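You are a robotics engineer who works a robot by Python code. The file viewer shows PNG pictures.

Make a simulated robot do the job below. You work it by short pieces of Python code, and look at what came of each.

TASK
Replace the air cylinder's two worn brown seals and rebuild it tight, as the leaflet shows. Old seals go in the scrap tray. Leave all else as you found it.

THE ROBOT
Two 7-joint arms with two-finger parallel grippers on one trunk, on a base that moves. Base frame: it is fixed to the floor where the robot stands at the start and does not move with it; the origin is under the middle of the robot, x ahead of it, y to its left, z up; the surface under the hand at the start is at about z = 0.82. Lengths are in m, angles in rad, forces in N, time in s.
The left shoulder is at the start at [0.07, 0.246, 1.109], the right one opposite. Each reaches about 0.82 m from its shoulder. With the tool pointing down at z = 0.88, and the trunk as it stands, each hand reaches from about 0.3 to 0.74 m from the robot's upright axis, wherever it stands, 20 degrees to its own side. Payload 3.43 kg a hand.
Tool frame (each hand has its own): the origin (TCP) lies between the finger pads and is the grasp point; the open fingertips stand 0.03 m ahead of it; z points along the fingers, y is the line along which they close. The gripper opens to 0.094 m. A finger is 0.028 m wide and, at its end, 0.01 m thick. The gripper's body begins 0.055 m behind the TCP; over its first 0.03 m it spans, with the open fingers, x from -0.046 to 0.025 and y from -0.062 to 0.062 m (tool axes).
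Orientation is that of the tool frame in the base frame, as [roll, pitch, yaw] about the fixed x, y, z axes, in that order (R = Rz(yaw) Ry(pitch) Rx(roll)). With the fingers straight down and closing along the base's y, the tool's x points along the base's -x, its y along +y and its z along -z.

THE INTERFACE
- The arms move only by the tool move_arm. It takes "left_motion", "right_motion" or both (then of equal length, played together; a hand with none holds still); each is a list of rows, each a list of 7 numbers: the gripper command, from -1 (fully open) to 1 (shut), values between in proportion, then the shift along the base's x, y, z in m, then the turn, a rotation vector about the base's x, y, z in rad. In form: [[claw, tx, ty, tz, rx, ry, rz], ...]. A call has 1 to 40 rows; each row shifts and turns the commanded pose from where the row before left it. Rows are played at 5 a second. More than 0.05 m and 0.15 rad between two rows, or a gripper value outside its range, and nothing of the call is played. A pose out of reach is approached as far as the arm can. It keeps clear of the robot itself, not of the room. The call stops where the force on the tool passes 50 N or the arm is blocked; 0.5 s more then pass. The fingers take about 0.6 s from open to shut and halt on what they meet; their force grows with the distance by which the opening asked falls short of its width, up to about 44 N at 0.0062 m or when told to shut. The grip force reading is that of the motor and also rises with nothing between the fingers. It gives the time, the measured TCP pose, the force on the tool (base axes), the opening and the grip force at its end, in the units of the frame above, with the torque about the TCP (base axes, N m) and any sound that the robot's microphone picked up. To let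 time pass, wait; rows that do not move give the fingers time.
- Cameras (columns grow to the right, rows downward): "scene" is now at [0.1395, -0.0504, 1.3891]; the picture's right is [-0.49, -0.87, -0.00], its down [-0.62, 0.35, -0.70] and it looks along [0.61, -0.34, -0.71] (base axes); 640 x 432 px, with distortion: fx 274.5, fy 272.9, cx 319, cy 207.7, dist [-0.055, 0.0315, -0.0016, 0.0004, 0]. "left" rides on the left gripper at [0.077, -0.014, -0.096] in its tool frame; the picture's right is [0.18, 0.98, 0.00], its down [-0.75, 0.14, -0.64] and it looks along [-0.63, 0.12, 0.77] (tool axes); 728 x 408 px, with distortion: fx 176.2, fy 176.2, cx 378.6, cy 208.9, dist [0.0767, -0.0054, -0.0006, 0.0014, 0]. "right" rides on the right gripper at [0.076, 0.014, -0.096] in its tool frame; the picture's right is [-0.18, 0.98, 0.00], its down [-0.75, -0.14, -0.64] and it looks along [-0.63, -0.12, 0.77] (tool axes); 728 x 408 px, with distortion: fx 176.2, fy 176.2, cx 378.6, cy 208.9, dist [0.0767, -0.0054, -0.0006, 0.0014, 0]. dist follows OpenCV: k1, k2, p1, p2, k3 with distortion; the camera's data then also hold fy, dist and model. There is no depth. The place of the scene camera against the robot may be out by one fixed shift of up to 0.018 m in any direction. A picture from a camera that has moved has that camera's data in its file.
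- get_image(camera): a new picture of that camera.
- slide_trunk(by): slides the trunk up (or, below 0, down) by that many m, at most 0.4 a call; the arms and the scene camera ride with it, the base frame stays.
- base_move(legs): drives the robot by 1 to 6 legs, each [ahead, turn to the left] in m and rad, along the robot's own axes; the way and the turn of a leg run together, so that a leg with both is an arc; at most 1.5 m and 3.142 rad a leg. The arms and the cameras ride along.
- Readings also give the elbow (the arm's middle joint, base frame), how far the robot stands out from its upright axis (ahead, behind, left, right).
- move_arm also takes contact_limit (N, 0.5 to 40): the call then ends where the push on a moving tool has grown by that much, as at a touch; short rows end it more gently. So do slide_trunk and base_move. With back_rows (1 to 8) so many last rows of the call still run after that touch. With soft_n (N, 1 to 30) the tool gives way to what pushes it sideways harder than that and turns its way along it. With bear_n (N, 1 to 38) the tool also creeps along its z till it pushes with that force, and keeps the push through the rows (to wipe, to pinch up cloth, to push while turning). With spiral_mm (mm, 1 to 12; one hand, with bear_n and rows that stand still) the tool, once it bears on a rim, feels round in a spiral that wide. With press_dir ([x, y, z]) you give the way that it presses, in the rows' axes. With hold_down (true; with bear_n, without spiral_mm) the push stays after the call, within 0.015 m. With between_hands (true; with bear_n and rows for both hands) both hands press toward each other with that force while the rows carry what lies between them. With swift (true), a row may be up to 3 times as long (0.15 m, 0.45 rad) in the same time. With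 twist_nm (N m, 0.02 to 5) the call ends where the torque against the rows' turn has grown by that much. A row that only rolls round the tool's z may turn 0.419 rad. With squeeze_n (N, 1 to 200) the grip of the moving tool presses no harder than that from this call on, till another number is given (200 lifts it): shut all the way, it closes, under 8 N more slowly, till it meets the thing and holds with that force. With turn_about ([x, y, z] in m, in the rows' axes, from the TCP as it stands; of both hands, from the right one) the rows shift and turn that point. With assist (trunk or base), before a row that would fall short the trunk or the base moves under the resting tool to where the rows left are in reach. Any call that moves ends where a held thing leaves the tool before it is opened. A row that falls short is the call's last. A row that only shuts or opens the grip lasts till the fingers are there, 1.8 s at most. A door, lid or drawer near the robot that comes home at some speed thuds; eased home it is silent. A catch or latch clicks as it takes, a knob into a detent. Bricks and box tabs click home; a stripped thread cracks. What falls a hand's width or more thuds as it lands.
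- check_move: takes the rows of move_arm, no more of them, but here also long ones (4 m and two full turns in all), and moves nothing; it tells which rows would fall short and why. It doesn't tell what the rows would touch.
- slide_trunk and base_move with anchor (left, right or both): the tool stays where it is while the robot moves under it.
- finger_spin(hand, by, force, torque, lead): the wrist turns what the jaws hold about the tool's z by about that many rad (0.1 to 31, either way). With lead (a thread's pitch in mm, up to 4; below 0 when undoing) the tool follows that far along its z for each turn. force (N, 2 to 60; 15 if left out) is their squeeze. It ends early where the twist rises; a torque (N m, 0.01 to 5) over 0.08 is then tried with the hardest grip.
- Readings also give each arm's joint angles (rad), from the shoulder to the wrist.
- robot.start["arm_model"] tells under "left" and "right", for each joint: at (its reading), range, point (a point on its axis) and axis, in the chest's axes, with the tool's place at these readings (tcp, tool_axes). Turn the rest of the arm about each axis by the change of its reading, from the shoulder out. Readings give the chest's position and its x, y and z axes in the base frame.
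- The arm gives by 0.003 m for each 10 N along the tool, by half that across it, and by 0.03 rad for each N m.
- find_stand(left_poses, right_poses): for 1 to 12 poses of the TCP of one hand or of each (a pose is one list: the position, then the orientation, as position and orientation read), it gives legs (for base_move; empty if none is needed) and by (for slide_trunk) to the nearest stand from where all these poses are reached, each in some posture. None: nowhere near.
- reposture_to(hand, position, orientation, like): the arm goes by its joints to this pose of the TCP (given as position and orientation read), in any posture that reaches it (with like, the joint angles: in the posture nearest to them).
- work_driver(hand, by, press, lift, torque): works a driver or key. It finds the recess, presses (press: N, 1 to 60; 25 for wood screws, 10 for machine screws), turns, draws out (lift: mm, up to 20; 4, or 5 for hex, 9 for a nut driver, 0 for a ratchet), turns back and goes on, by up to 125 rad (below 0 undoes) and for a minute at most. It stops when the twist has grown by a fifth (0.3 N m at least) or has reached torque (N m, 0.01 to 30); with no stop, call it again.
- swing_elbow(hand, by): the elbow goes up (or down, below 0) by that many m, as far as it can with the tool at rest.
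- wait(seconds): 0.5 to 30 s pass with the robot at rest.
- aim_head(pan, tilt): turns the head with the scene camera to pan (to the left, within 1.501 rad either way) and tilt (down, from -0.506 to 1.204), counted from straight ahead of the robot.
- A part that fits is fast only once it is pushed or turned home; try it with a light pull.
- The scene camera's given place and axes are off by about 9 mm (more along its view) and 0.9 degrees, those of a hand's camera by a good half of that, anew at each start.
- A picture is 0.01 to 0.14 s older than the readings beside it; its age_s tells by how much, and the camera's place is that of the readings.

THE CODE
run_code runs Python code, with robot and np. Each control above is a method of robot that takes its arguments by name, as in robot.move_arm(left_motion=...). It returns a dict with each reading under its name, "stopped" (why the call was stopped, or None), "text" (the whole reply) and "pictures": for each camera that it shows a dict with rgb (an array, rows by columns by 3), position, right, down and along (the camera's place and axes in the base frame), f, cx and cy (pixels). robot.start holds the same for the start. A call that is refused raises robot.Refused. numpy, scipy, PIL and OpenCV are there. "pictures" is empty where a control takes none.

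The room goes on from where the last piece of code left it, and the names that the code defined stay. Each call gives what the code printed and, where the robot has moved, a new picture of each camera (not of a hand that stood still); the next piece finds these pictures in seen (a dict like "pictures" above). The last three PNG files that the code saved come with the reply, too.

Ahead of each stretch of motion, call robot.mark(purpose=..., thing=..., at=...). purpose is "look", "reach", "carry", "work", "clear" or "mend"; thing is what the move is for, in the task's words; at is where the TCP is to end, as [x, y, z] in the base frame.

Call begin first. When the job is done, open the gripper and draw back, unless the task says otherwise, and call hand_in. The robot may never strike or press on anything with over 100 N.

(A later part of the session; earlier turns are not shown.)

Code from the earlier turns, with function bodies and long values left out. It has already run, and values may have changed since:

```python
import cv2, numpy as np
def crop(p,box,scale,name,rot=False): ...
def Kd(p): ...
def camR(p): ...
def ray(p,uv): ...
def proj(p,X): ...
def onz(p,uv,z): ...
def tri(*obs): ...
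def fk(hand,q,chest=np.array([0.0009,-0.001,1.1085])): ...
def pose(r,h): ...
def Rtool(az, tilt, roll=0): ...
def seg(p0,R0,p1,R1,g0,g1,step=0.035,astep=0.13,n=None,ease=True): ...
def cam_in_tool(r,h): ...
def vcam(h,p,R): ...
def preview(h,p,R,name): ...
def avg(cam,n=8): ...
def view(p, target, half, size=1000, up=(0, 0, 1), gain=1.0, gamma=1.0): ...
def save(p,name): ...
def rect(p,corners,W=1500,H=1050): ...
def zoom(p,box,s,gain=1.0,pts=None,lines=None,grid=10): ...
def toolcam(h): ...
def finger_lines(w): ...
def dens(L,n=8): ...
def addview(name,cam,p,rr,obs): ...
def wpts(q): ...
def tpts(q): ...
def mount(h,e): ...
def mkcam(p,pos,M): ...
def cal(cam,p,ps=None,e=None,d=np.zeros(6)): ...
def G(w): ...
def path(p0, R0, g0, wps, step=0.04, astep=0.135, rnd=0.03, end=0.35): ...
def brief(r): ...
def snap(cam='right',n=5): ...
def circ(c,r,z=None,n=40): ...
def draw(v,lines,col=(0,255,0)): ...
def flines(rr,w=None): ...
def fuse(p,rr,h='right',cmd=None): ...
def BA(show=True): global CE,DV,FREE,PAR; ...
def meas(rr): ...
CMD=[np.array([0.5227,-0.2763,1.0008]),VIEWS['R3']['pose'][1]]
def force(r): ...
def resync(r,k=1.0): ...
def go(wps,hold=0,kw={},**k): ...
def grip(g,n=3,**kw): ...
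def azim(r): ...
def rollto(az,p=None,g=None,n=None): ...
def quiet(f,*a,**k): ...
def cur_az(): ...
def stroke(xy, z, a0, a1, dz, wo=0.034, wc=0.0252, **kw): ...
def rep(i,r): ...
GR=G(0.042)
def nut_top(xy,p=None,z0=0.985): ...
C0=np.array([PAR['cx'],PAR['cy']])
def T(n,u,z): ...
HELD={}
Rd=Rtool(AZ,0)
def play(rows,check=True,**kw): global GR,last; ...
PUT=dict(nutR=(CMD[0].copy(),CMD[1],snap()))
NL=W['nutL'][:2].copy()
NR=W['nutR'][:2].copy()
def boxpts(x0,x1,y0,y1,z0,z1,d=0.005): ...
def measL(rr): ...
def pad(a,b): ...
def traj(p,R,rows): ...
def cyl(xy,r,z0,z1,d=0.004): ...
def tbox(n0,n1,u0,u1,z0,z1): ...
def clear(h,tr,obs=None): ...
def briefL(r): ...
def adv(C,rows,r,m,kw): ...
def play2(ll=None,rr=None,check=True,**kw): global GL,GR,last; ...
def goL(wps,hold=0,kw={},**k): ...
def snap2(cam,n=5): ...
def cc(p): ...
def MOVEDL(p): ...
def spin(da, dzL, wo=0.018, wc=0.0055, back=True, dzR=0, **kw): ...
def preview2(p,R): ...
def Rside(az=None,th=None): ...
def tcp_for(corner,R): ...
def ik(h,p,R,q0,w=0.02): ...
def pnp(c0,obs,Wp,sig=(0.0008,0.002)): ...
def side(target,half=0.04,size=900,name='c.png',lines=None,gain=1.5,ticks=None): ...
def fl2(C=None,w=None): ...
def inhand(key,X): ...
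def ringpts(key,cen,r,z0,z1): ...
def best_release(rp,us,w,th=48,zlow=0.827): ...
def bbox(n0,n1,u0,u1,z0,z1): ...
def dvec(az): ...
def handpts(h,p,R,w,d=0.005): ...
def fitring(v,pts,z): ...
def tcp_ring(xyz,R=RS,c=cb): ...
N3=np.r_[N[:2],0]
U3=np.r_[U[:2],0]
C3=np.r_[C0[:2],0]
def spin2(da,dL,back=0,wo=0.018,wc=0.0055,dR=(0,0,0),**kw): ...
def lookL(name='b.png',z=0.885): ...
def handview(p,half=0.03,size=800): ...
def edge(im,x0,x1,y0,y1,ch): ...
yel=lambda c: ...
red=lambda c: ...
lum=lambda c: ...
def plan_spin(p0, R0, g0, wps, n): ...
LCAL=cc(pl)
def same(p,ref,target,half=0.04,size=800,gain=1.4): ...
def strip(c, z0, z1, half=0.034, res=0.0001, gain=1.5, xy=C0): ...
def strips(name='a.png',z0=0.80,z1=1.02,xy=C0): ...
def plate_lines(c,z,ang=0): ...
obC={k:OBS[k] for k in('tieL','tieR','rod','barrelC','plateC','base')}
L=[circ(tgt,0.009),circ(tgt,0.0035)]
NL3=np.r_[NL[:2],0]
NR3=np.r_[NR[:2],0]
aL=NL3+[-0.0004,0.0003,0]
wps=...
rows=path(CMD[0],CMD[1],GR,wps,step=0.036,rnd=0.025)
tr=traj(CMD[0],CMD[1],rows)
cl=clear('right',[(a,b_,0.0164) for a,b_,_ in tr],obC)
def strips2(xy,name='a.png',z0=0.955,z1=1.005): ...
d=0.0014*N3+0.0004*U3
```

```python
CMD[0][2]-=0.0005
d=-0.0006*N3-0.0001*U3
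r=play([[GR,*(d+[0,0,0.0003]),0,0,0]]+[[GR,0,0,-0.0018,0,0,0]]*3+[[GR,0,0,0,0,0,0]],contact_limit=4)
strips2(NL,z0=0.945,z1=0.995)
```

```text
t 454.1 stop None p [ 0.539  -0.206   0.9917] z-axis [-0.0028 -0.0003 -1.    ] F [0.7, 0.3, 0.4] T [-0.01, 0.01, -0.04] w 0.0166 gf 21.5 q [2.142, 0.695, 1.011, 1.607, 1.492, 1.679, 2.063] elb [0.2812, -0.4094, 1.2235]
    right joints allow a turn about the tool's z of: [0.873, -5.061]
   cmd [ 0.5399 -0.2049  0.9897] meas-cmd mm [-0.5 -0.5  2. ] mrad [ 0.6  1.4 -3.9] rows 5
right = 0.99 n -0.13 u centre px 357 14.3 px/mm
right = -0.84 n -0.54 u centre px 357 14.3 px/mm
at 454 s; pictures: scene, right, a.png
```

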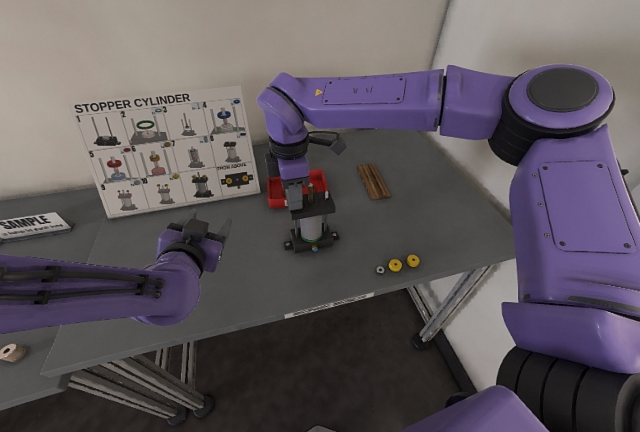

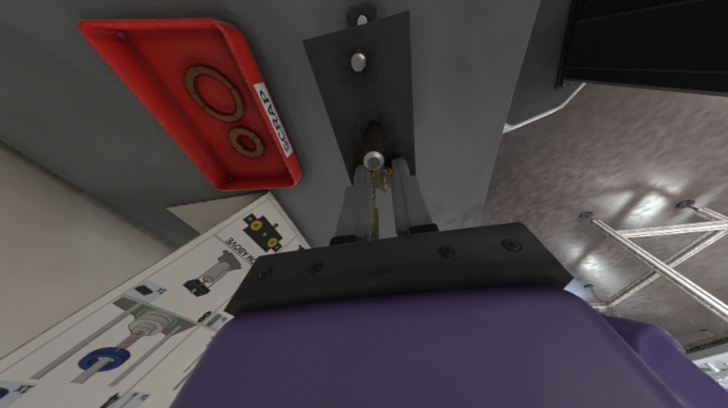

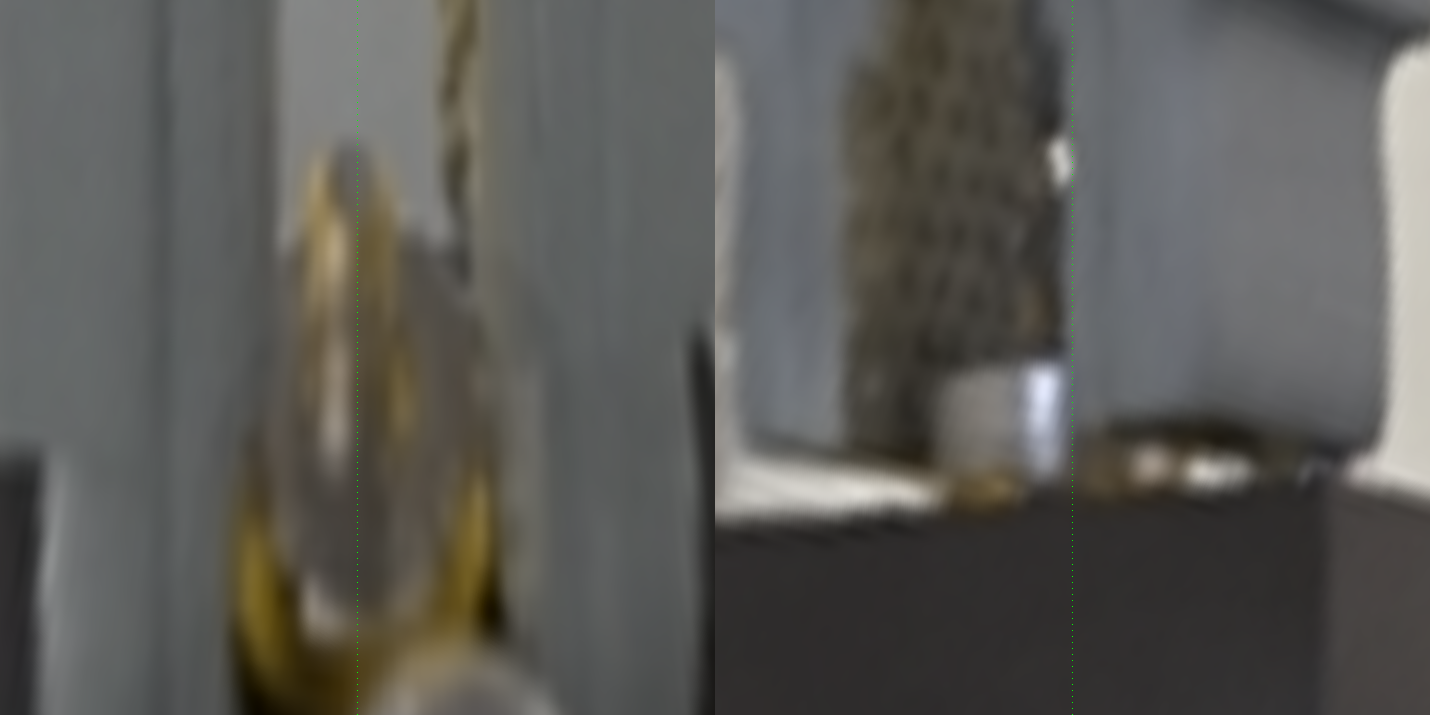

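```python
r=play([[GR,0,0,-0.0012,0,0,0],[G(0.030),0,0,0,0,0,0],[G(0.030),0,0,0,0,0,0]],check=False)
CMD[0][2]+=0.0008
PS=np.array(PUT['spR'][0]); print(PS,PUT['spR'][2]['rr']['right_position'])
preS=PS+[0,0,0.022]
robot.mark(purpose='reach',thing='spacer',at=PS.tolist())
wps=[(np.r_[CMD[0][:2],1.03],None,None),(C3-0.065*N3+0.015*U3+[0,0,1.028],None,None),(PS+[0,0,0.085],None,None),(preS+[0.0006,0,0],Rd,None)]
rows=path(CMD[0],CMD[1],GR,wps,step=0.038,rnd=0.018)
cl=clear('right',traj(CMD[0],CMD[1],rows),obC); print(cl); assert min(cl.values())>0.004
r=play(rows+[[rows[-1][0],0,0,0,0,0,0]])
pr=snap2('right')
v=view(cc(pr),[*PS[:2],0.829],0.03,800,gain=1.6); save(draw(v,fl2()+[circ([*PS[:2],0.829],0.009)]),'a.png')
pl,vl=side([*C0[:2],0.965],0.06,1000,'c.png',lines=[],gain=1.5)
```

```text
t 455.0 stop None p [ 0.5395 -0.2056  0.9888] z-axis [-0.0028 -0.0003 -1.    ] F [-0.4, -1.0, -0.4] T [-0.04, 0.0, 0.01] w 0.0303 gf 0.0 q [2.14, 0.695, 1.011, 1.607, 1.492, 1.677, 2.065] elb [0.2795, -0.4102, 1.2263]
    right_mean force: [0.39, -0.14, 0.05]
    right joints allow a turn about the tool's z of: [0.873, -5.061]
   cmd [ 0.5399 -0.2049  0.9885] meas-cmd mm [-0.2 -0.2  1.1] mrad [ 0.8  1.6 -4.4] rows 3
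[ 0.378  -0.336   0.8508] [0.3769, -0.3356, 0.8502]
{'table': 0.0228, 'tieL': 0.0118, 'tieR': 0.0481, 'rod': 0.0153, 'barrelC': 0.0359, 'plateC': 0.0184, 'base': 0.0935}
t 457.8 stop None p [ 0.3768 -0.3379  0.8733] z-axis [-0.0028 -0.0003 -1.    ] F [0.1, 0.6, 0.4] T [0.02, 0.02, 0.02] w 0.0303 gf 0.0 q [2.375, 1.511, 0.599, 2.255, 0.983, 1.696, 2.028] elb [0.1088, -0.5333, 1.1176]
    right joints allow a turn about the tool's z of: [0.873, -5.061]
   cmd [ 0.3786 -0.336   0.8728] meas-cmd mm [-1.7 -1.3  0.4] mrad [ 0.2  2.  -2.3] rows 12
at 458 s; pictures: scene, right, a.png, c.png
```

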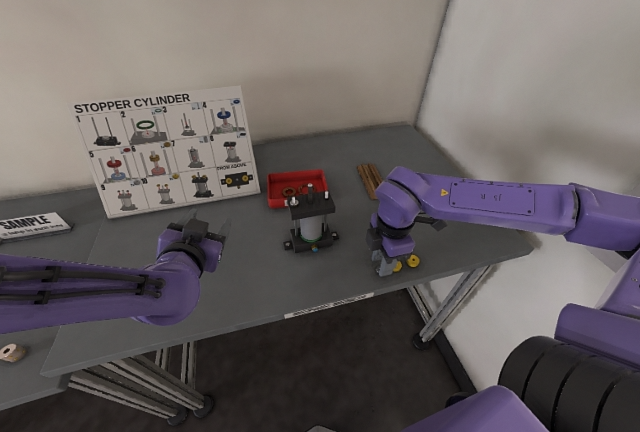

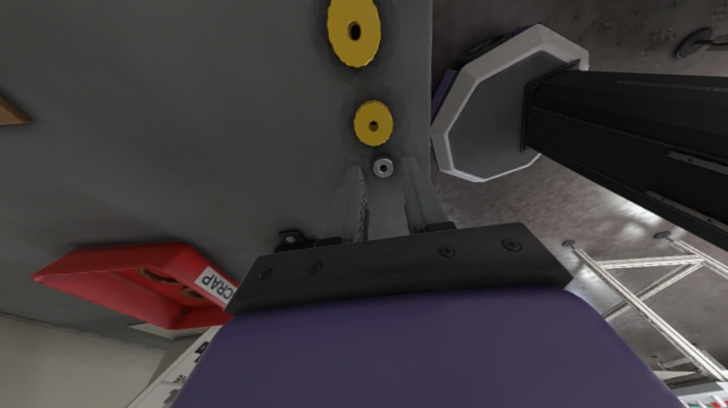

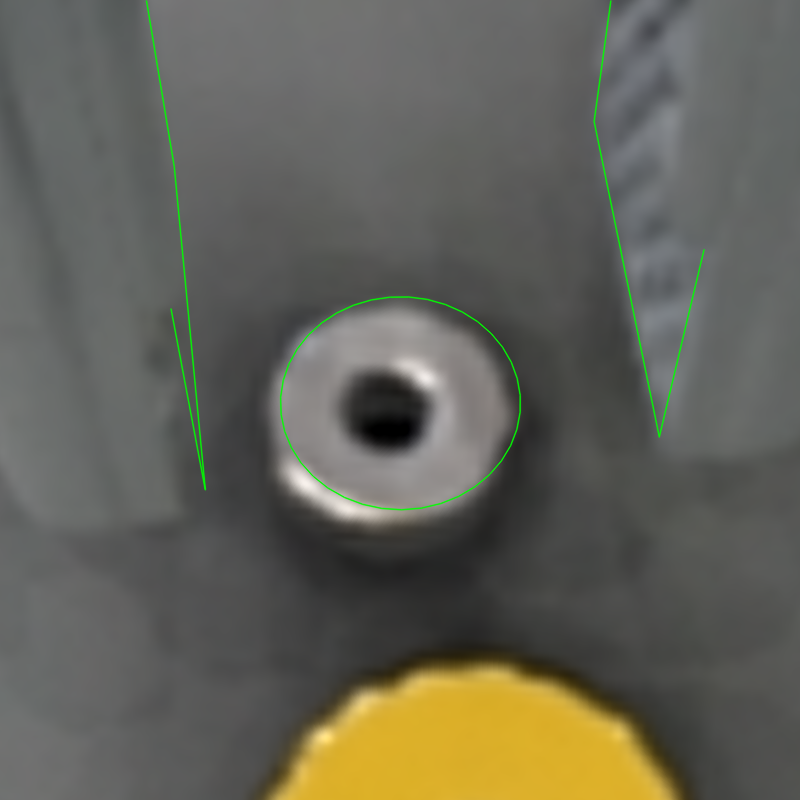

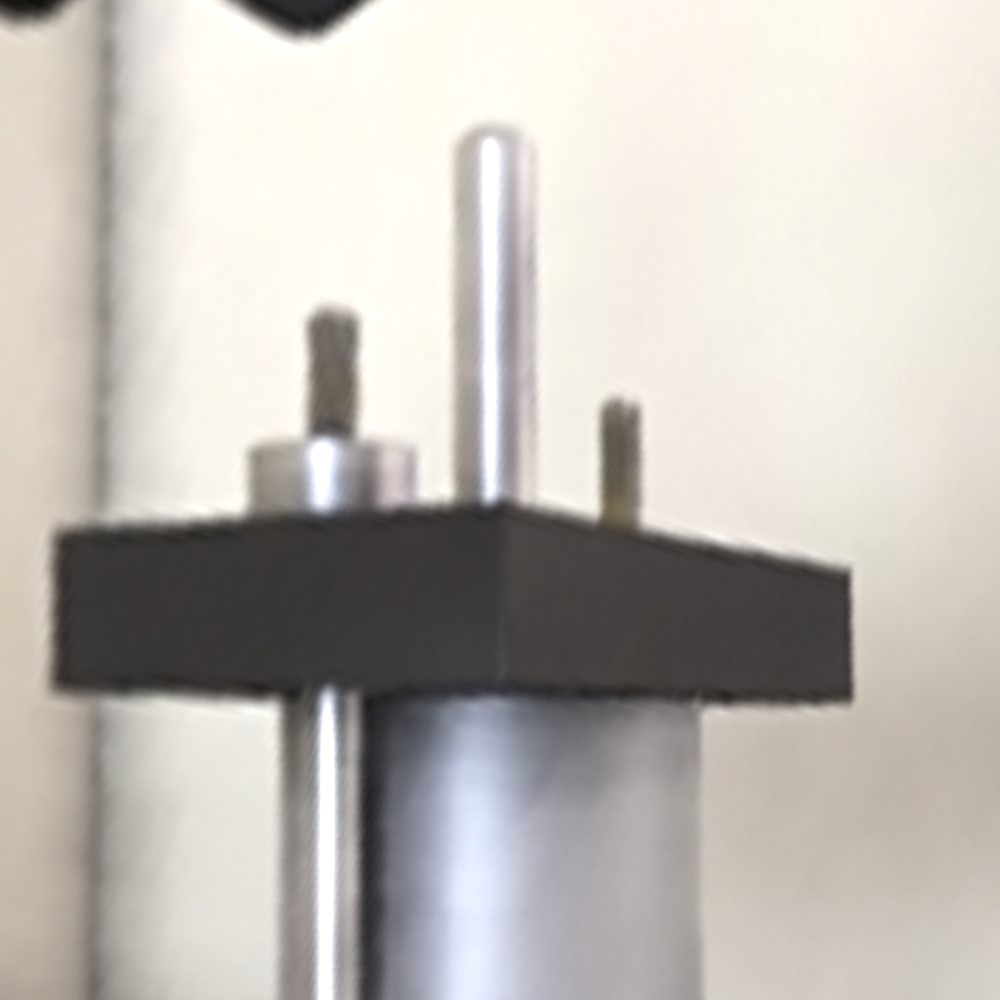

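```python
tg=np.array([CMD[0][0]-0.0005,CMD[0][1]-0.0005,0.8515])
rows=path(CMD[0],CMD[1],GR,[(tg,Rd,G(0.027))],step=0.012)+[[G(0.027),0,0,0,0,0,0]]
r=play(rows+[[G(0.0135),0,0,0,0,0,0]]*3)
assert 0.015<r['right_gripper_width']<0.018
pr=snap2('right'); HELD['spR2']=dict(cmd=[CMD[0].copy(),CMD[1]],pic=pr)
tgt=[*NL[:2],0.967]
A=same(HELD['spL2']['pic'],'spL',tgt,0.025,700,1.6);B=same(pr,'spL',tgt,0.025,700,1.6)
save(np.hstack([draw(A,L),draw(B,L)]),'b.png')
robot.mark(purpose='carry',thing='spacer',at=(NR3+[0,0,0.989]).tolist())
aR=NR3+[0.0006,0.0003,0]
wps=[(np.r_[CMD[0][:2],0.92],None,None),(C3-0.06*N3-0.06*U3+[0,0,1.026],None,None),(aR+[0,0,1.028],None,None),(aR+[0,0,1.016],None,None)]
rows=path(CMD[0],CMD[1],GR,wps,step=0.036,rnd=0.025)
tr=traj(CMD[0],CMD[1],rows); cl=clear('right',[(a,b_,0.0164) for a,b_,_ in tr],obC); print(cl); assert min(cl[k] for k in('rod','plateC','tieL'))>0.008
r=play(rows+[[GR,0,0,0,0,0,0]])
strips2(NR)
```

```text
t 459.6 stop None p [ 0.3774 -0.3376  0.8512] z-axis [-0.0047  0.0002 -1.    ] F [0.0, 0.0, 0.0] T [0.05, 0.0, -0.02] w 0.0168 gf 20.8 q [2.33, 1.491, 0.571, 2.241, 0.986, 1.611, 2.072] elb [0.1165, -0.5339, 1.12]
    right_mean force: [-0.04, -0.08, -0.23]
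    right joints allow a turn about the tool's z of: [0.873, -5.236]
   cmd [ 0.3781 -0.3365  0.8515] meas-cmd mm [-1.2 -0.8 -0.1] mrad [ 0.8  4.2 -3.8] rows 6
{'table': 0.0171, 'tieL': 0.0556, 'tieR': 0.0066, 'rod': 0.0165, 'barrelC': 0.0455, 'plateC': 0.028, 'base': 0.0979}
t 462.1 stop None p [ 0.5239 -0.2754  1.0154] z-axis [-0.0042  0.0021 -1.    ] F [-0.2, -0.1, 0.0] T [-0.01, 0.01, 0.0] w 0.0168 gf 21.0 q [2.281, 0.86, 0.915, 1.667, 1.463, 1.759, 1.906] elb [0.2401, -0.4509, 1.2324]
    right joints allow a turn about the tool's z of: [1.047, -4.887]
   cmd [ 0.5227 -0.2745  1.016 ] meas-cmd mm [ 0.9 -0.4 -0.2] mrad [ 1.9  3.5 -3. ] rows 11
right = 0.99 n -0.11 u centre px 357 14.3 px/mm
right = -0.90 n -0.43 u centre px 357 14.3 px/mm
at 462 s; pictures: scene, right, b.png, a.png
```

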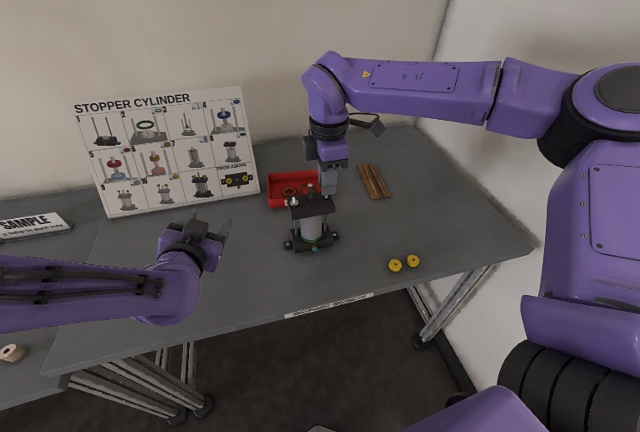

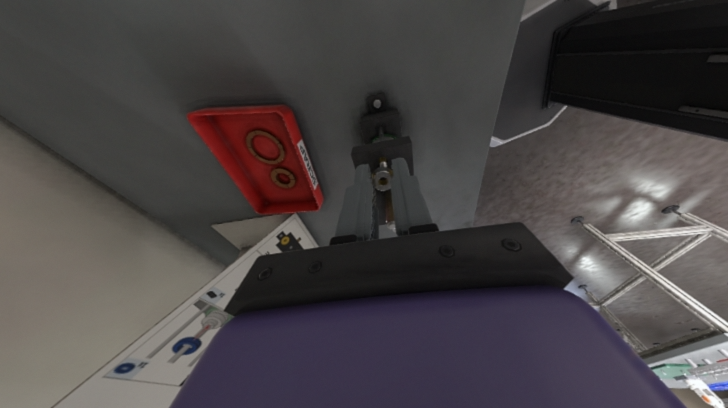

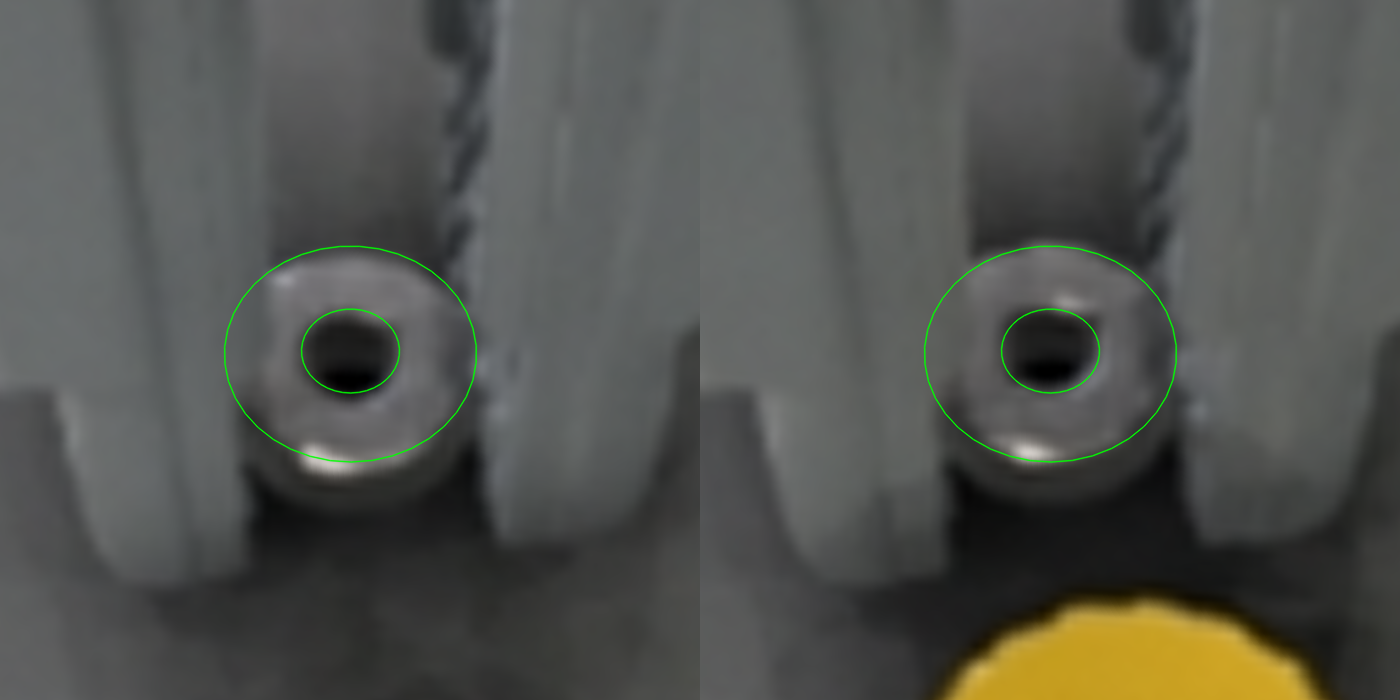

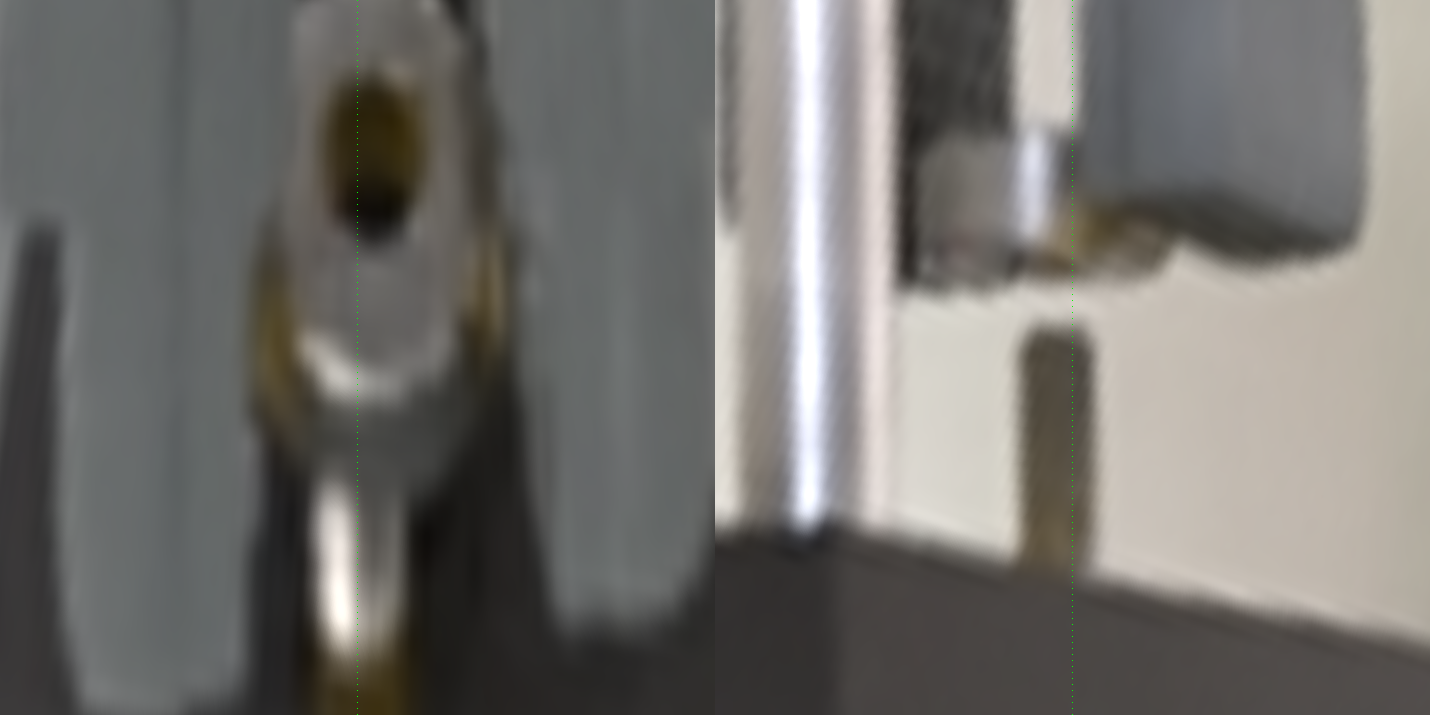

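```python
d=-0.0009*N3+0.0004*U3
r=play([[GR,*(d+[0,0,-0.0015]),0,0,0],[GR,0,0,-0.002,0,0,0],[GR,0,0,-0.003,0,0,0]]+[[GR,0,0,-0.0045,0,0,0]]*3+[[GR,0,0,-0.0025,0,0,0]]*3+[[GR,0,0,0,0,0,0]],contact_limit=4)
strips2(NR,z0=0.945,z1=0.995)
```

```text
t 464.1 stop stopped in row 7 (right hand): the force on the tool changed by as much as was asked; the commanded pose now lies on the row's line, as far along as the tool got p [ 0.5214 -0.2746  1.0019] z-axis [-0.0023  0.0016 -1.    ] F [0.1, 0.5, -0.8] T [-0.01, -0.05, -0.03] w 0.0168 gf 21.4 q [2.26, 0.873, 0.911, 1.689, 1.456, 1.724, 1.934] elb [0.2394, -0.4533, 1.2258]
    right joints allow a turn about the tool's z of: [1.047, -4.887]
    stopped in row 7 (right hand): the force on the tool changed by as much as was asked; the commanded pose now lies on the row's line, as far along as the tool got
   cmd [ 0.5219 -0.2739  1.002 ] meas-cmd mm [-0.5 -0.5  0.1] mrad [ 1.9  1.8 -3.6] rows 10
right = 0.99 n -0.14 u centre px 357 14.3 px/mm
right = -0.90 n -0.43 u centre px 357 14.3 px/mm
at 464 s; pictures: scene, right, a.png
```

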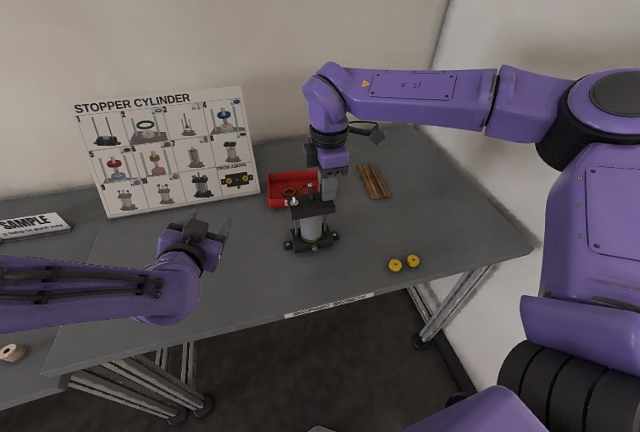

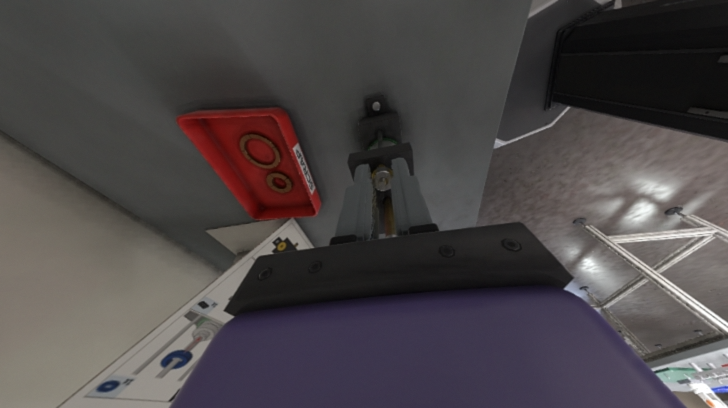

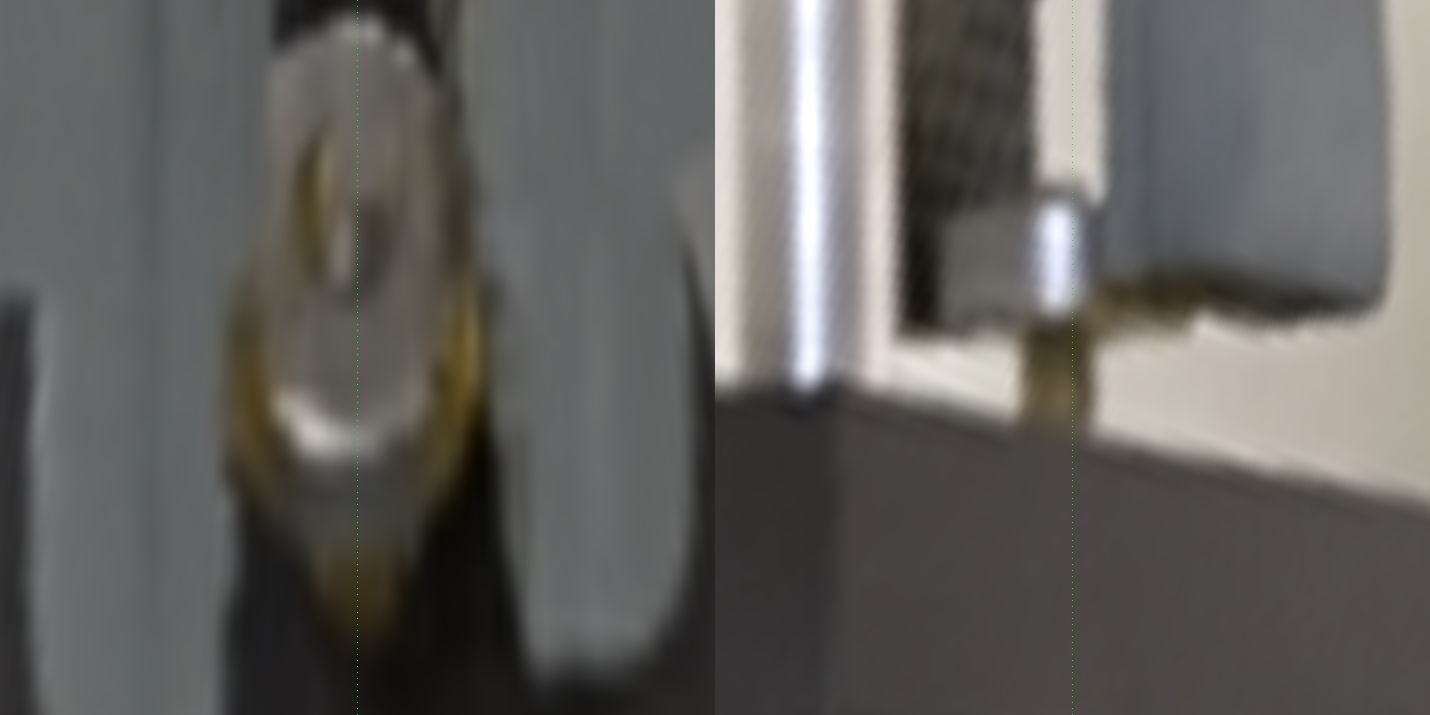

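```python
d=0.0005*N3+0.0001*U3
r=play([[GR,*(d+[0,0,0.0003]),0,0,0]]+[[GR,0,0,-0.003,0,0,0]]*4+[[GR,0,0,-0.001,0,0,0],[GR,0,0,0,0,0,0]],contact_limit=5)
strips2(NR,z0=0.945,z1=0.995)
```

```text
t 465.6 stop None p [ 0.522  -0.2759  0.9889] z-axis [-0.0023  0.0016 -1.    ] F [-0.4, -0.9, 1.4] T [0.03, -0.06, -0.02] w 0.0168 gf 21.7 q [2.236, 0.876, 0.909, 1.696, 1.45, 1.693, 1.953] elb [0.2417, -0.4519, 1.221]
    right joints allow a turn about the tool's z of: [1.047, -4.887]
   cmd [ 0.5224 -0.2739  0.9893] meas-cmd mm [-0.2 -1.2 -0.1] mrad [ 1.2  0.9 -3.4] rows 7
right = 0.99 n -0.13 u centre px 357 14.3 px/mm
right = -0.90 n -0.43 u centre px 357 14.3 px/mm
at 466 s; pictures: scene, right, a.png
```

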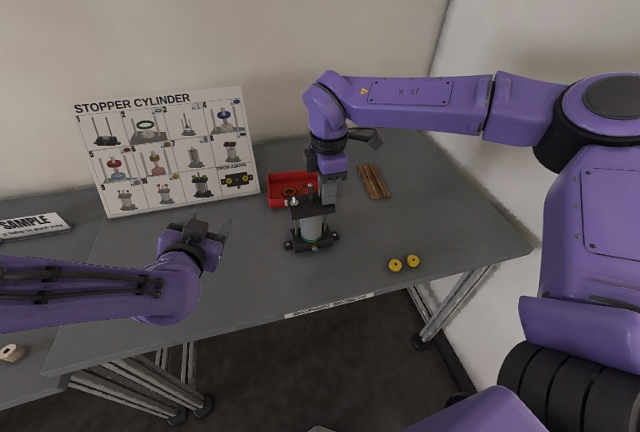

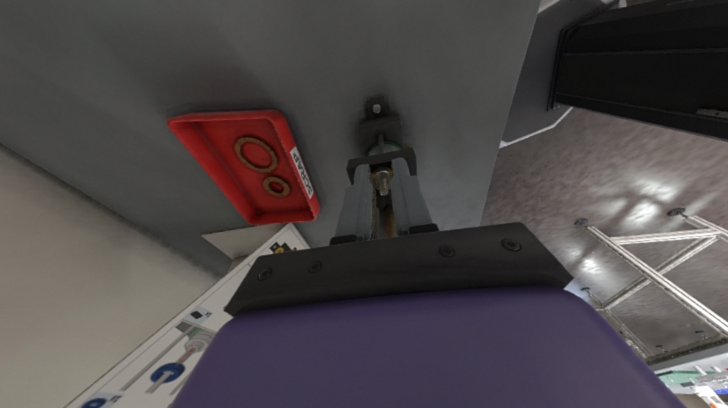

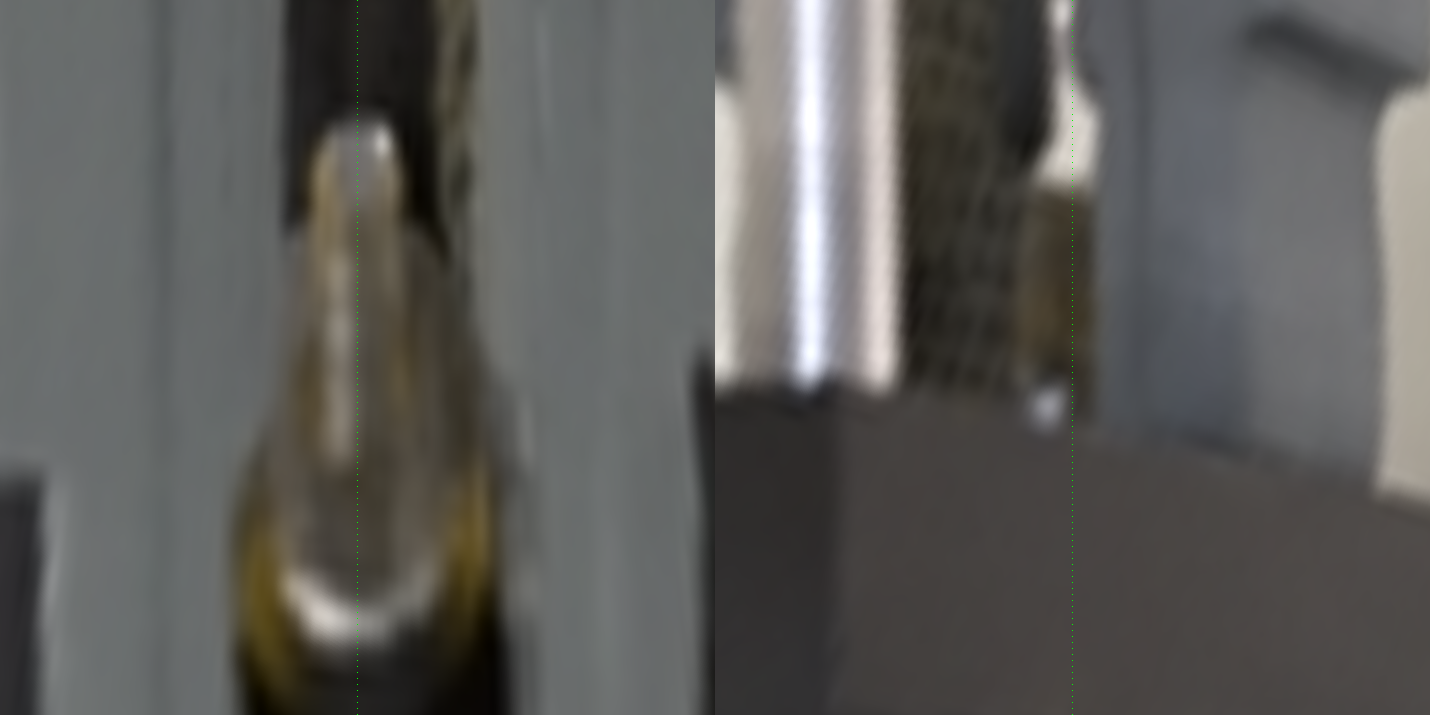

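```python
r=grip(G(0.032),2)
PN=np.array(PUT['nutL'][0]); print(PN,PUT['nutL'][2]['rr']['right_position'],HELD['nutL']['cmd'][0],HELD['nutL']['pic']['rr']['right_position'],azim(HELD['nutL']['pic']['rr']))
preN=PN+[0,0,0.024]
robot.mark(purpose='reach',thing='thumb nut',at=PN.tolist())
wps=[(np.r_[CMD[0][:2],1.03],None,None),(C3-0.06*N3-0.07*U3+[0,0,1.028],None,G(0.038)),(PN+[0,0,0.085],None,None),(preN+[0.0006,0.0005,0],Rd,None)]
rows=path(CMD[0],CMD[1],GR,wps,step=0.038,rnd=0.018)
cl=clear('right',traj(CMD[0],CMD[1],rows),obC); print(cl); assert min(cl.values())>0.004
r=play(rows+[[rows[-1][0],0,0,0,0,0,0]])
pr=snap2('right')
v=view(cc(pr),[*PN[:2],0.8355],0.03,800,gain=1.3); save(draw(v,fl2()+[circ([*PN[:2],0.8355],0.014),circ([*PN[:2],0.8355],0.003)]),'a.png')
pl,vl=side([*C0[:2],0.965],0.06,1000,'c.png',lines=[],gain=1.5)
```

```text
t 466.4 stop None p [ 0.5213 -0.2757  0.9881] z-axis [-0.0023  0.0016 -1.    ] F [-0.5, -0.5, 0.3] T [0.0, 0.01, 0.02] w 0.0314 gf 0.0 q [2.236, 0.88, 0.909, 1.7, 1.449, 1.693, 1.955] elb [0.2417, -0.4519, 1.221]
    right_mean force: [0.04, 0.19, 0.04]
    right joints allow a turn about the tool's z of: [1.047, -4.887]
   cmd [ 0.5224 -0.2739  0.9893] meas-cmd mm [-1.  -1.3 -0.8] mrad [ 1.8  1.4 -4. ] rows 2
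[ 0.3684 -0.3748  0.8566] [0.3681, -0.3738, 0.8562] [ 0.5394 -0.2053  1.0063] [0.5381, -0.2056, 1.0081] 124.02202341571858
{'table': 0.0306, 'tieL': 0.0564, 'tieR': 0.013, 'rod': 0.0202, 'barrelC': 0.0342, 'plateC': 0.0166, 'base': 0.1241}
t 469.1 stop None p [ 0.3668 -0.3756  0.8799] z-axis [-0.0042  0.0021 -1.    ] F [0.0, 0.2, -0.8] T [-0.03, -0.02, 0.0] w 0.0378 gf 0.1 q [2.56, 1.742, 0.508, 2.241, 0.777, 1.951, 1.761] elb [0.0715, -0.5362, 1.0654]
    right joints allow a turn about the tool's z of: [1.571, -4.712]
   cmd [ 0.369  -0.3743  0.8806] meas-cmd mm [-1.8 -0.9 -0.4] mrad [ 2.1  3.9 -4.1] rows 12
at 469 s; pictures: scene, right, a.png, c.png
```

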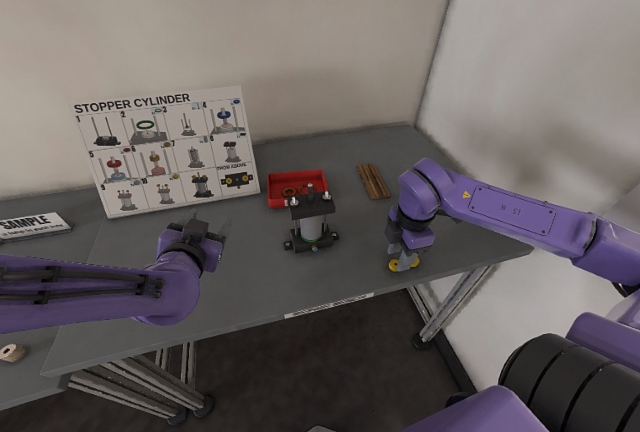

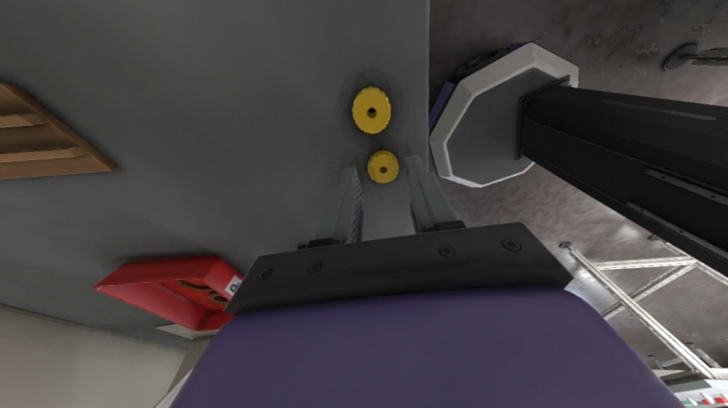

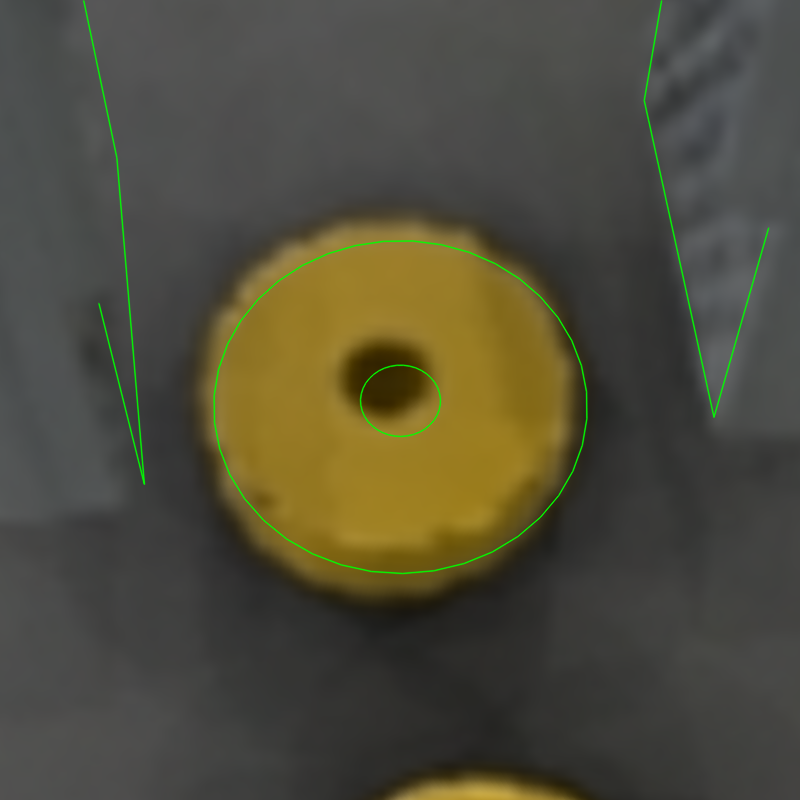

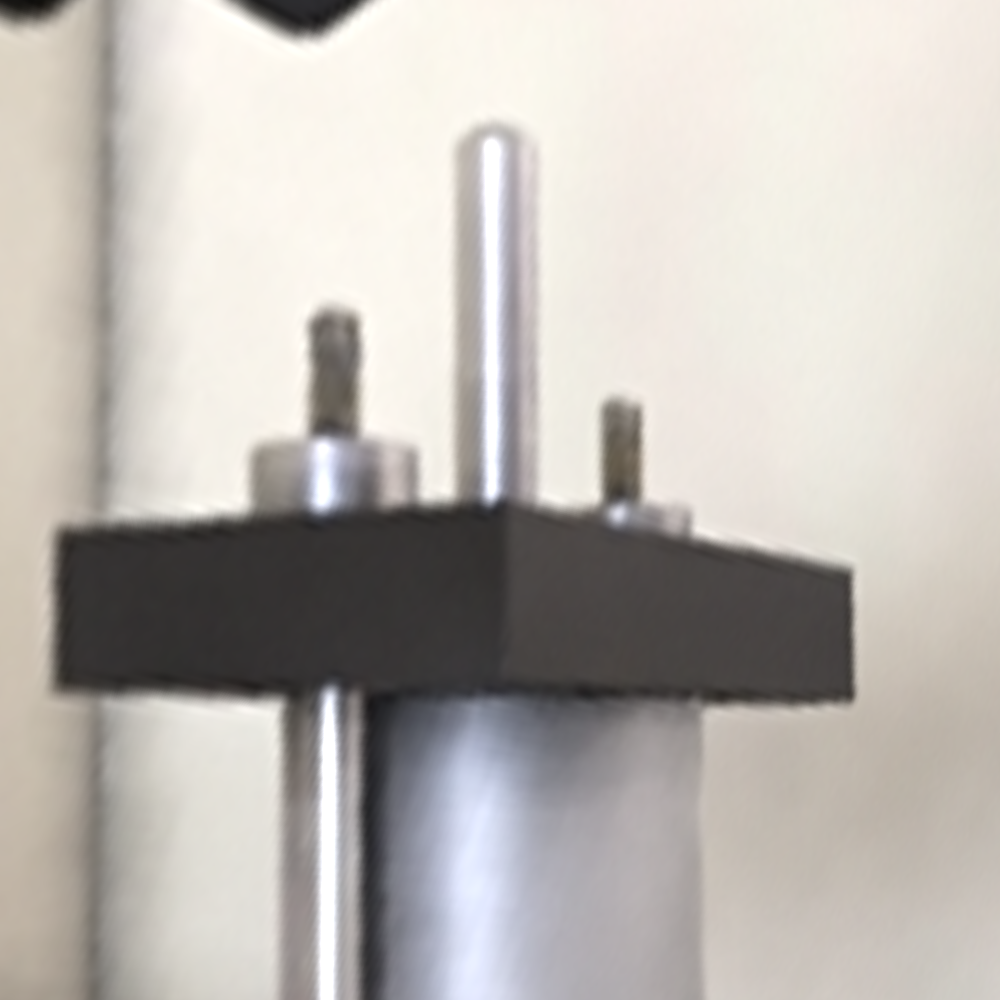

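```python
tg=np.array([CMD[0][0]+0.0002,CMD[0][1]+0.0012,0.8568])
rows=path(CMD[0],CMD[1],GR,[(tg,Rd,G(0.036))],step=0.012)+[[G(0.036),0,0,0,0,0,0]]
r=play(rows+[[G(0.023),0,0,0,0,0,0]]*3)
assert 0.024<r['right_gripper_width']<0.029
pr=snap2('right'); HELD['nutL2']=dict(cmd=[CMD[0].copy(),CMD[1]],pic=pr)
tgt=[*NL[:2],HELD['nutL']['cmd'][0][2]-0.02]
A=same(HELD['nutL']['pic'],'nutL',tgt,0.025,700,1.3);B=same(pr,'nutL',tgt,0.025,700,1.3); L=[circ(tgt,0.014),circ(tgt,0.003)]
save(np.hstack([draw(A,L),draw(B,L)]),'b.png')
robot.mark(purpose='carry',thing='thumb nut',at=(NL3+[0,0,1.005]).tolist())
aL=NL3+[0.0008,0.0008,0]
wps=[(np.r_[CMD[0][:2],0.92],None,None),(C3-0.07*N3+0.012*U3+[0,0,1.03],None,None),(aL+[0,0,1.033],None,None),(aL+[0,0,1.0215],None,None)]
rows=path(CMD[0],CMD[1],GR,wps,step=0.036,rnd=0.025)
tr=traj(CMD[0],CMD[1],rows); cl=clear('right',[(a,b_,0.027) for a,b_,_ in tr],obC); print(cl); assert min(cl[k] for k in('rod','plateC','tieR'))>0.008
r=play(rows+[[GR,0,0,0,0,0,0]])
strips2(NL)
```

```text
t 470.6 stop None p [ 0.3686 -0.3744  0.8577] z-axis [-0.0023  0.0016 -1.    ] F [-0.6, 0.9, 0.3] T [0.0, 0.01, 0.02] w 0.0268 gf 25.3 q [2.56, 1.728, 0.431, 2.229, 0.787, 1.854, 1.817] elb [0.0726, -0.5348, 1.0708]
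    right_mean force: [0.23, -0.01, -0.44]
    right joints allow a turn about the tool's z of: [1.745, -4.887]
   cmd [ 0.3692 -0.3731  0.8568] meas-cmd mm [-0.8 -0.7  0.9] mrad [ 1.8  2.6 -3.8] rows 6
{'table': 0.0228, 'tieL': 0.0142, 'tieR': 0.0506, 'rod': 0.0098, 'barrelC': 0.0497, 'plateC': 0.0335, 'base': 0.1045}
t 473.6 stop None p [ 0.5403 -0.2071  1.0223] z-axis [-0.0032 -0.0023 -1.    ] F [-0.7, -0.2, 0.5] T [0.0, 0.01, -0.03] w 0.0267 gf 25.2 q [2.26, 0.648, 0.923, 1.58, 1.597, 1.689, 2.012] elb [0.2716, -0.4022, 1.251]
    right joints allow a turn about the tool's z of: [0.873, -4.887]
   cmd [ 0.5402 -0.2045  1.0215] meas-cmd mm [-0.3 -1.8  0.8] mrad [-1.7  2.8 -2.8] rows 13
right = 0.99 n -0.12 u centre px 357 14.3 px/mm
right = -0.84 n -0.54 u centre px 357 14.3 px/mm
at 474 s; pictures: scene, right, b.png, a.png
```

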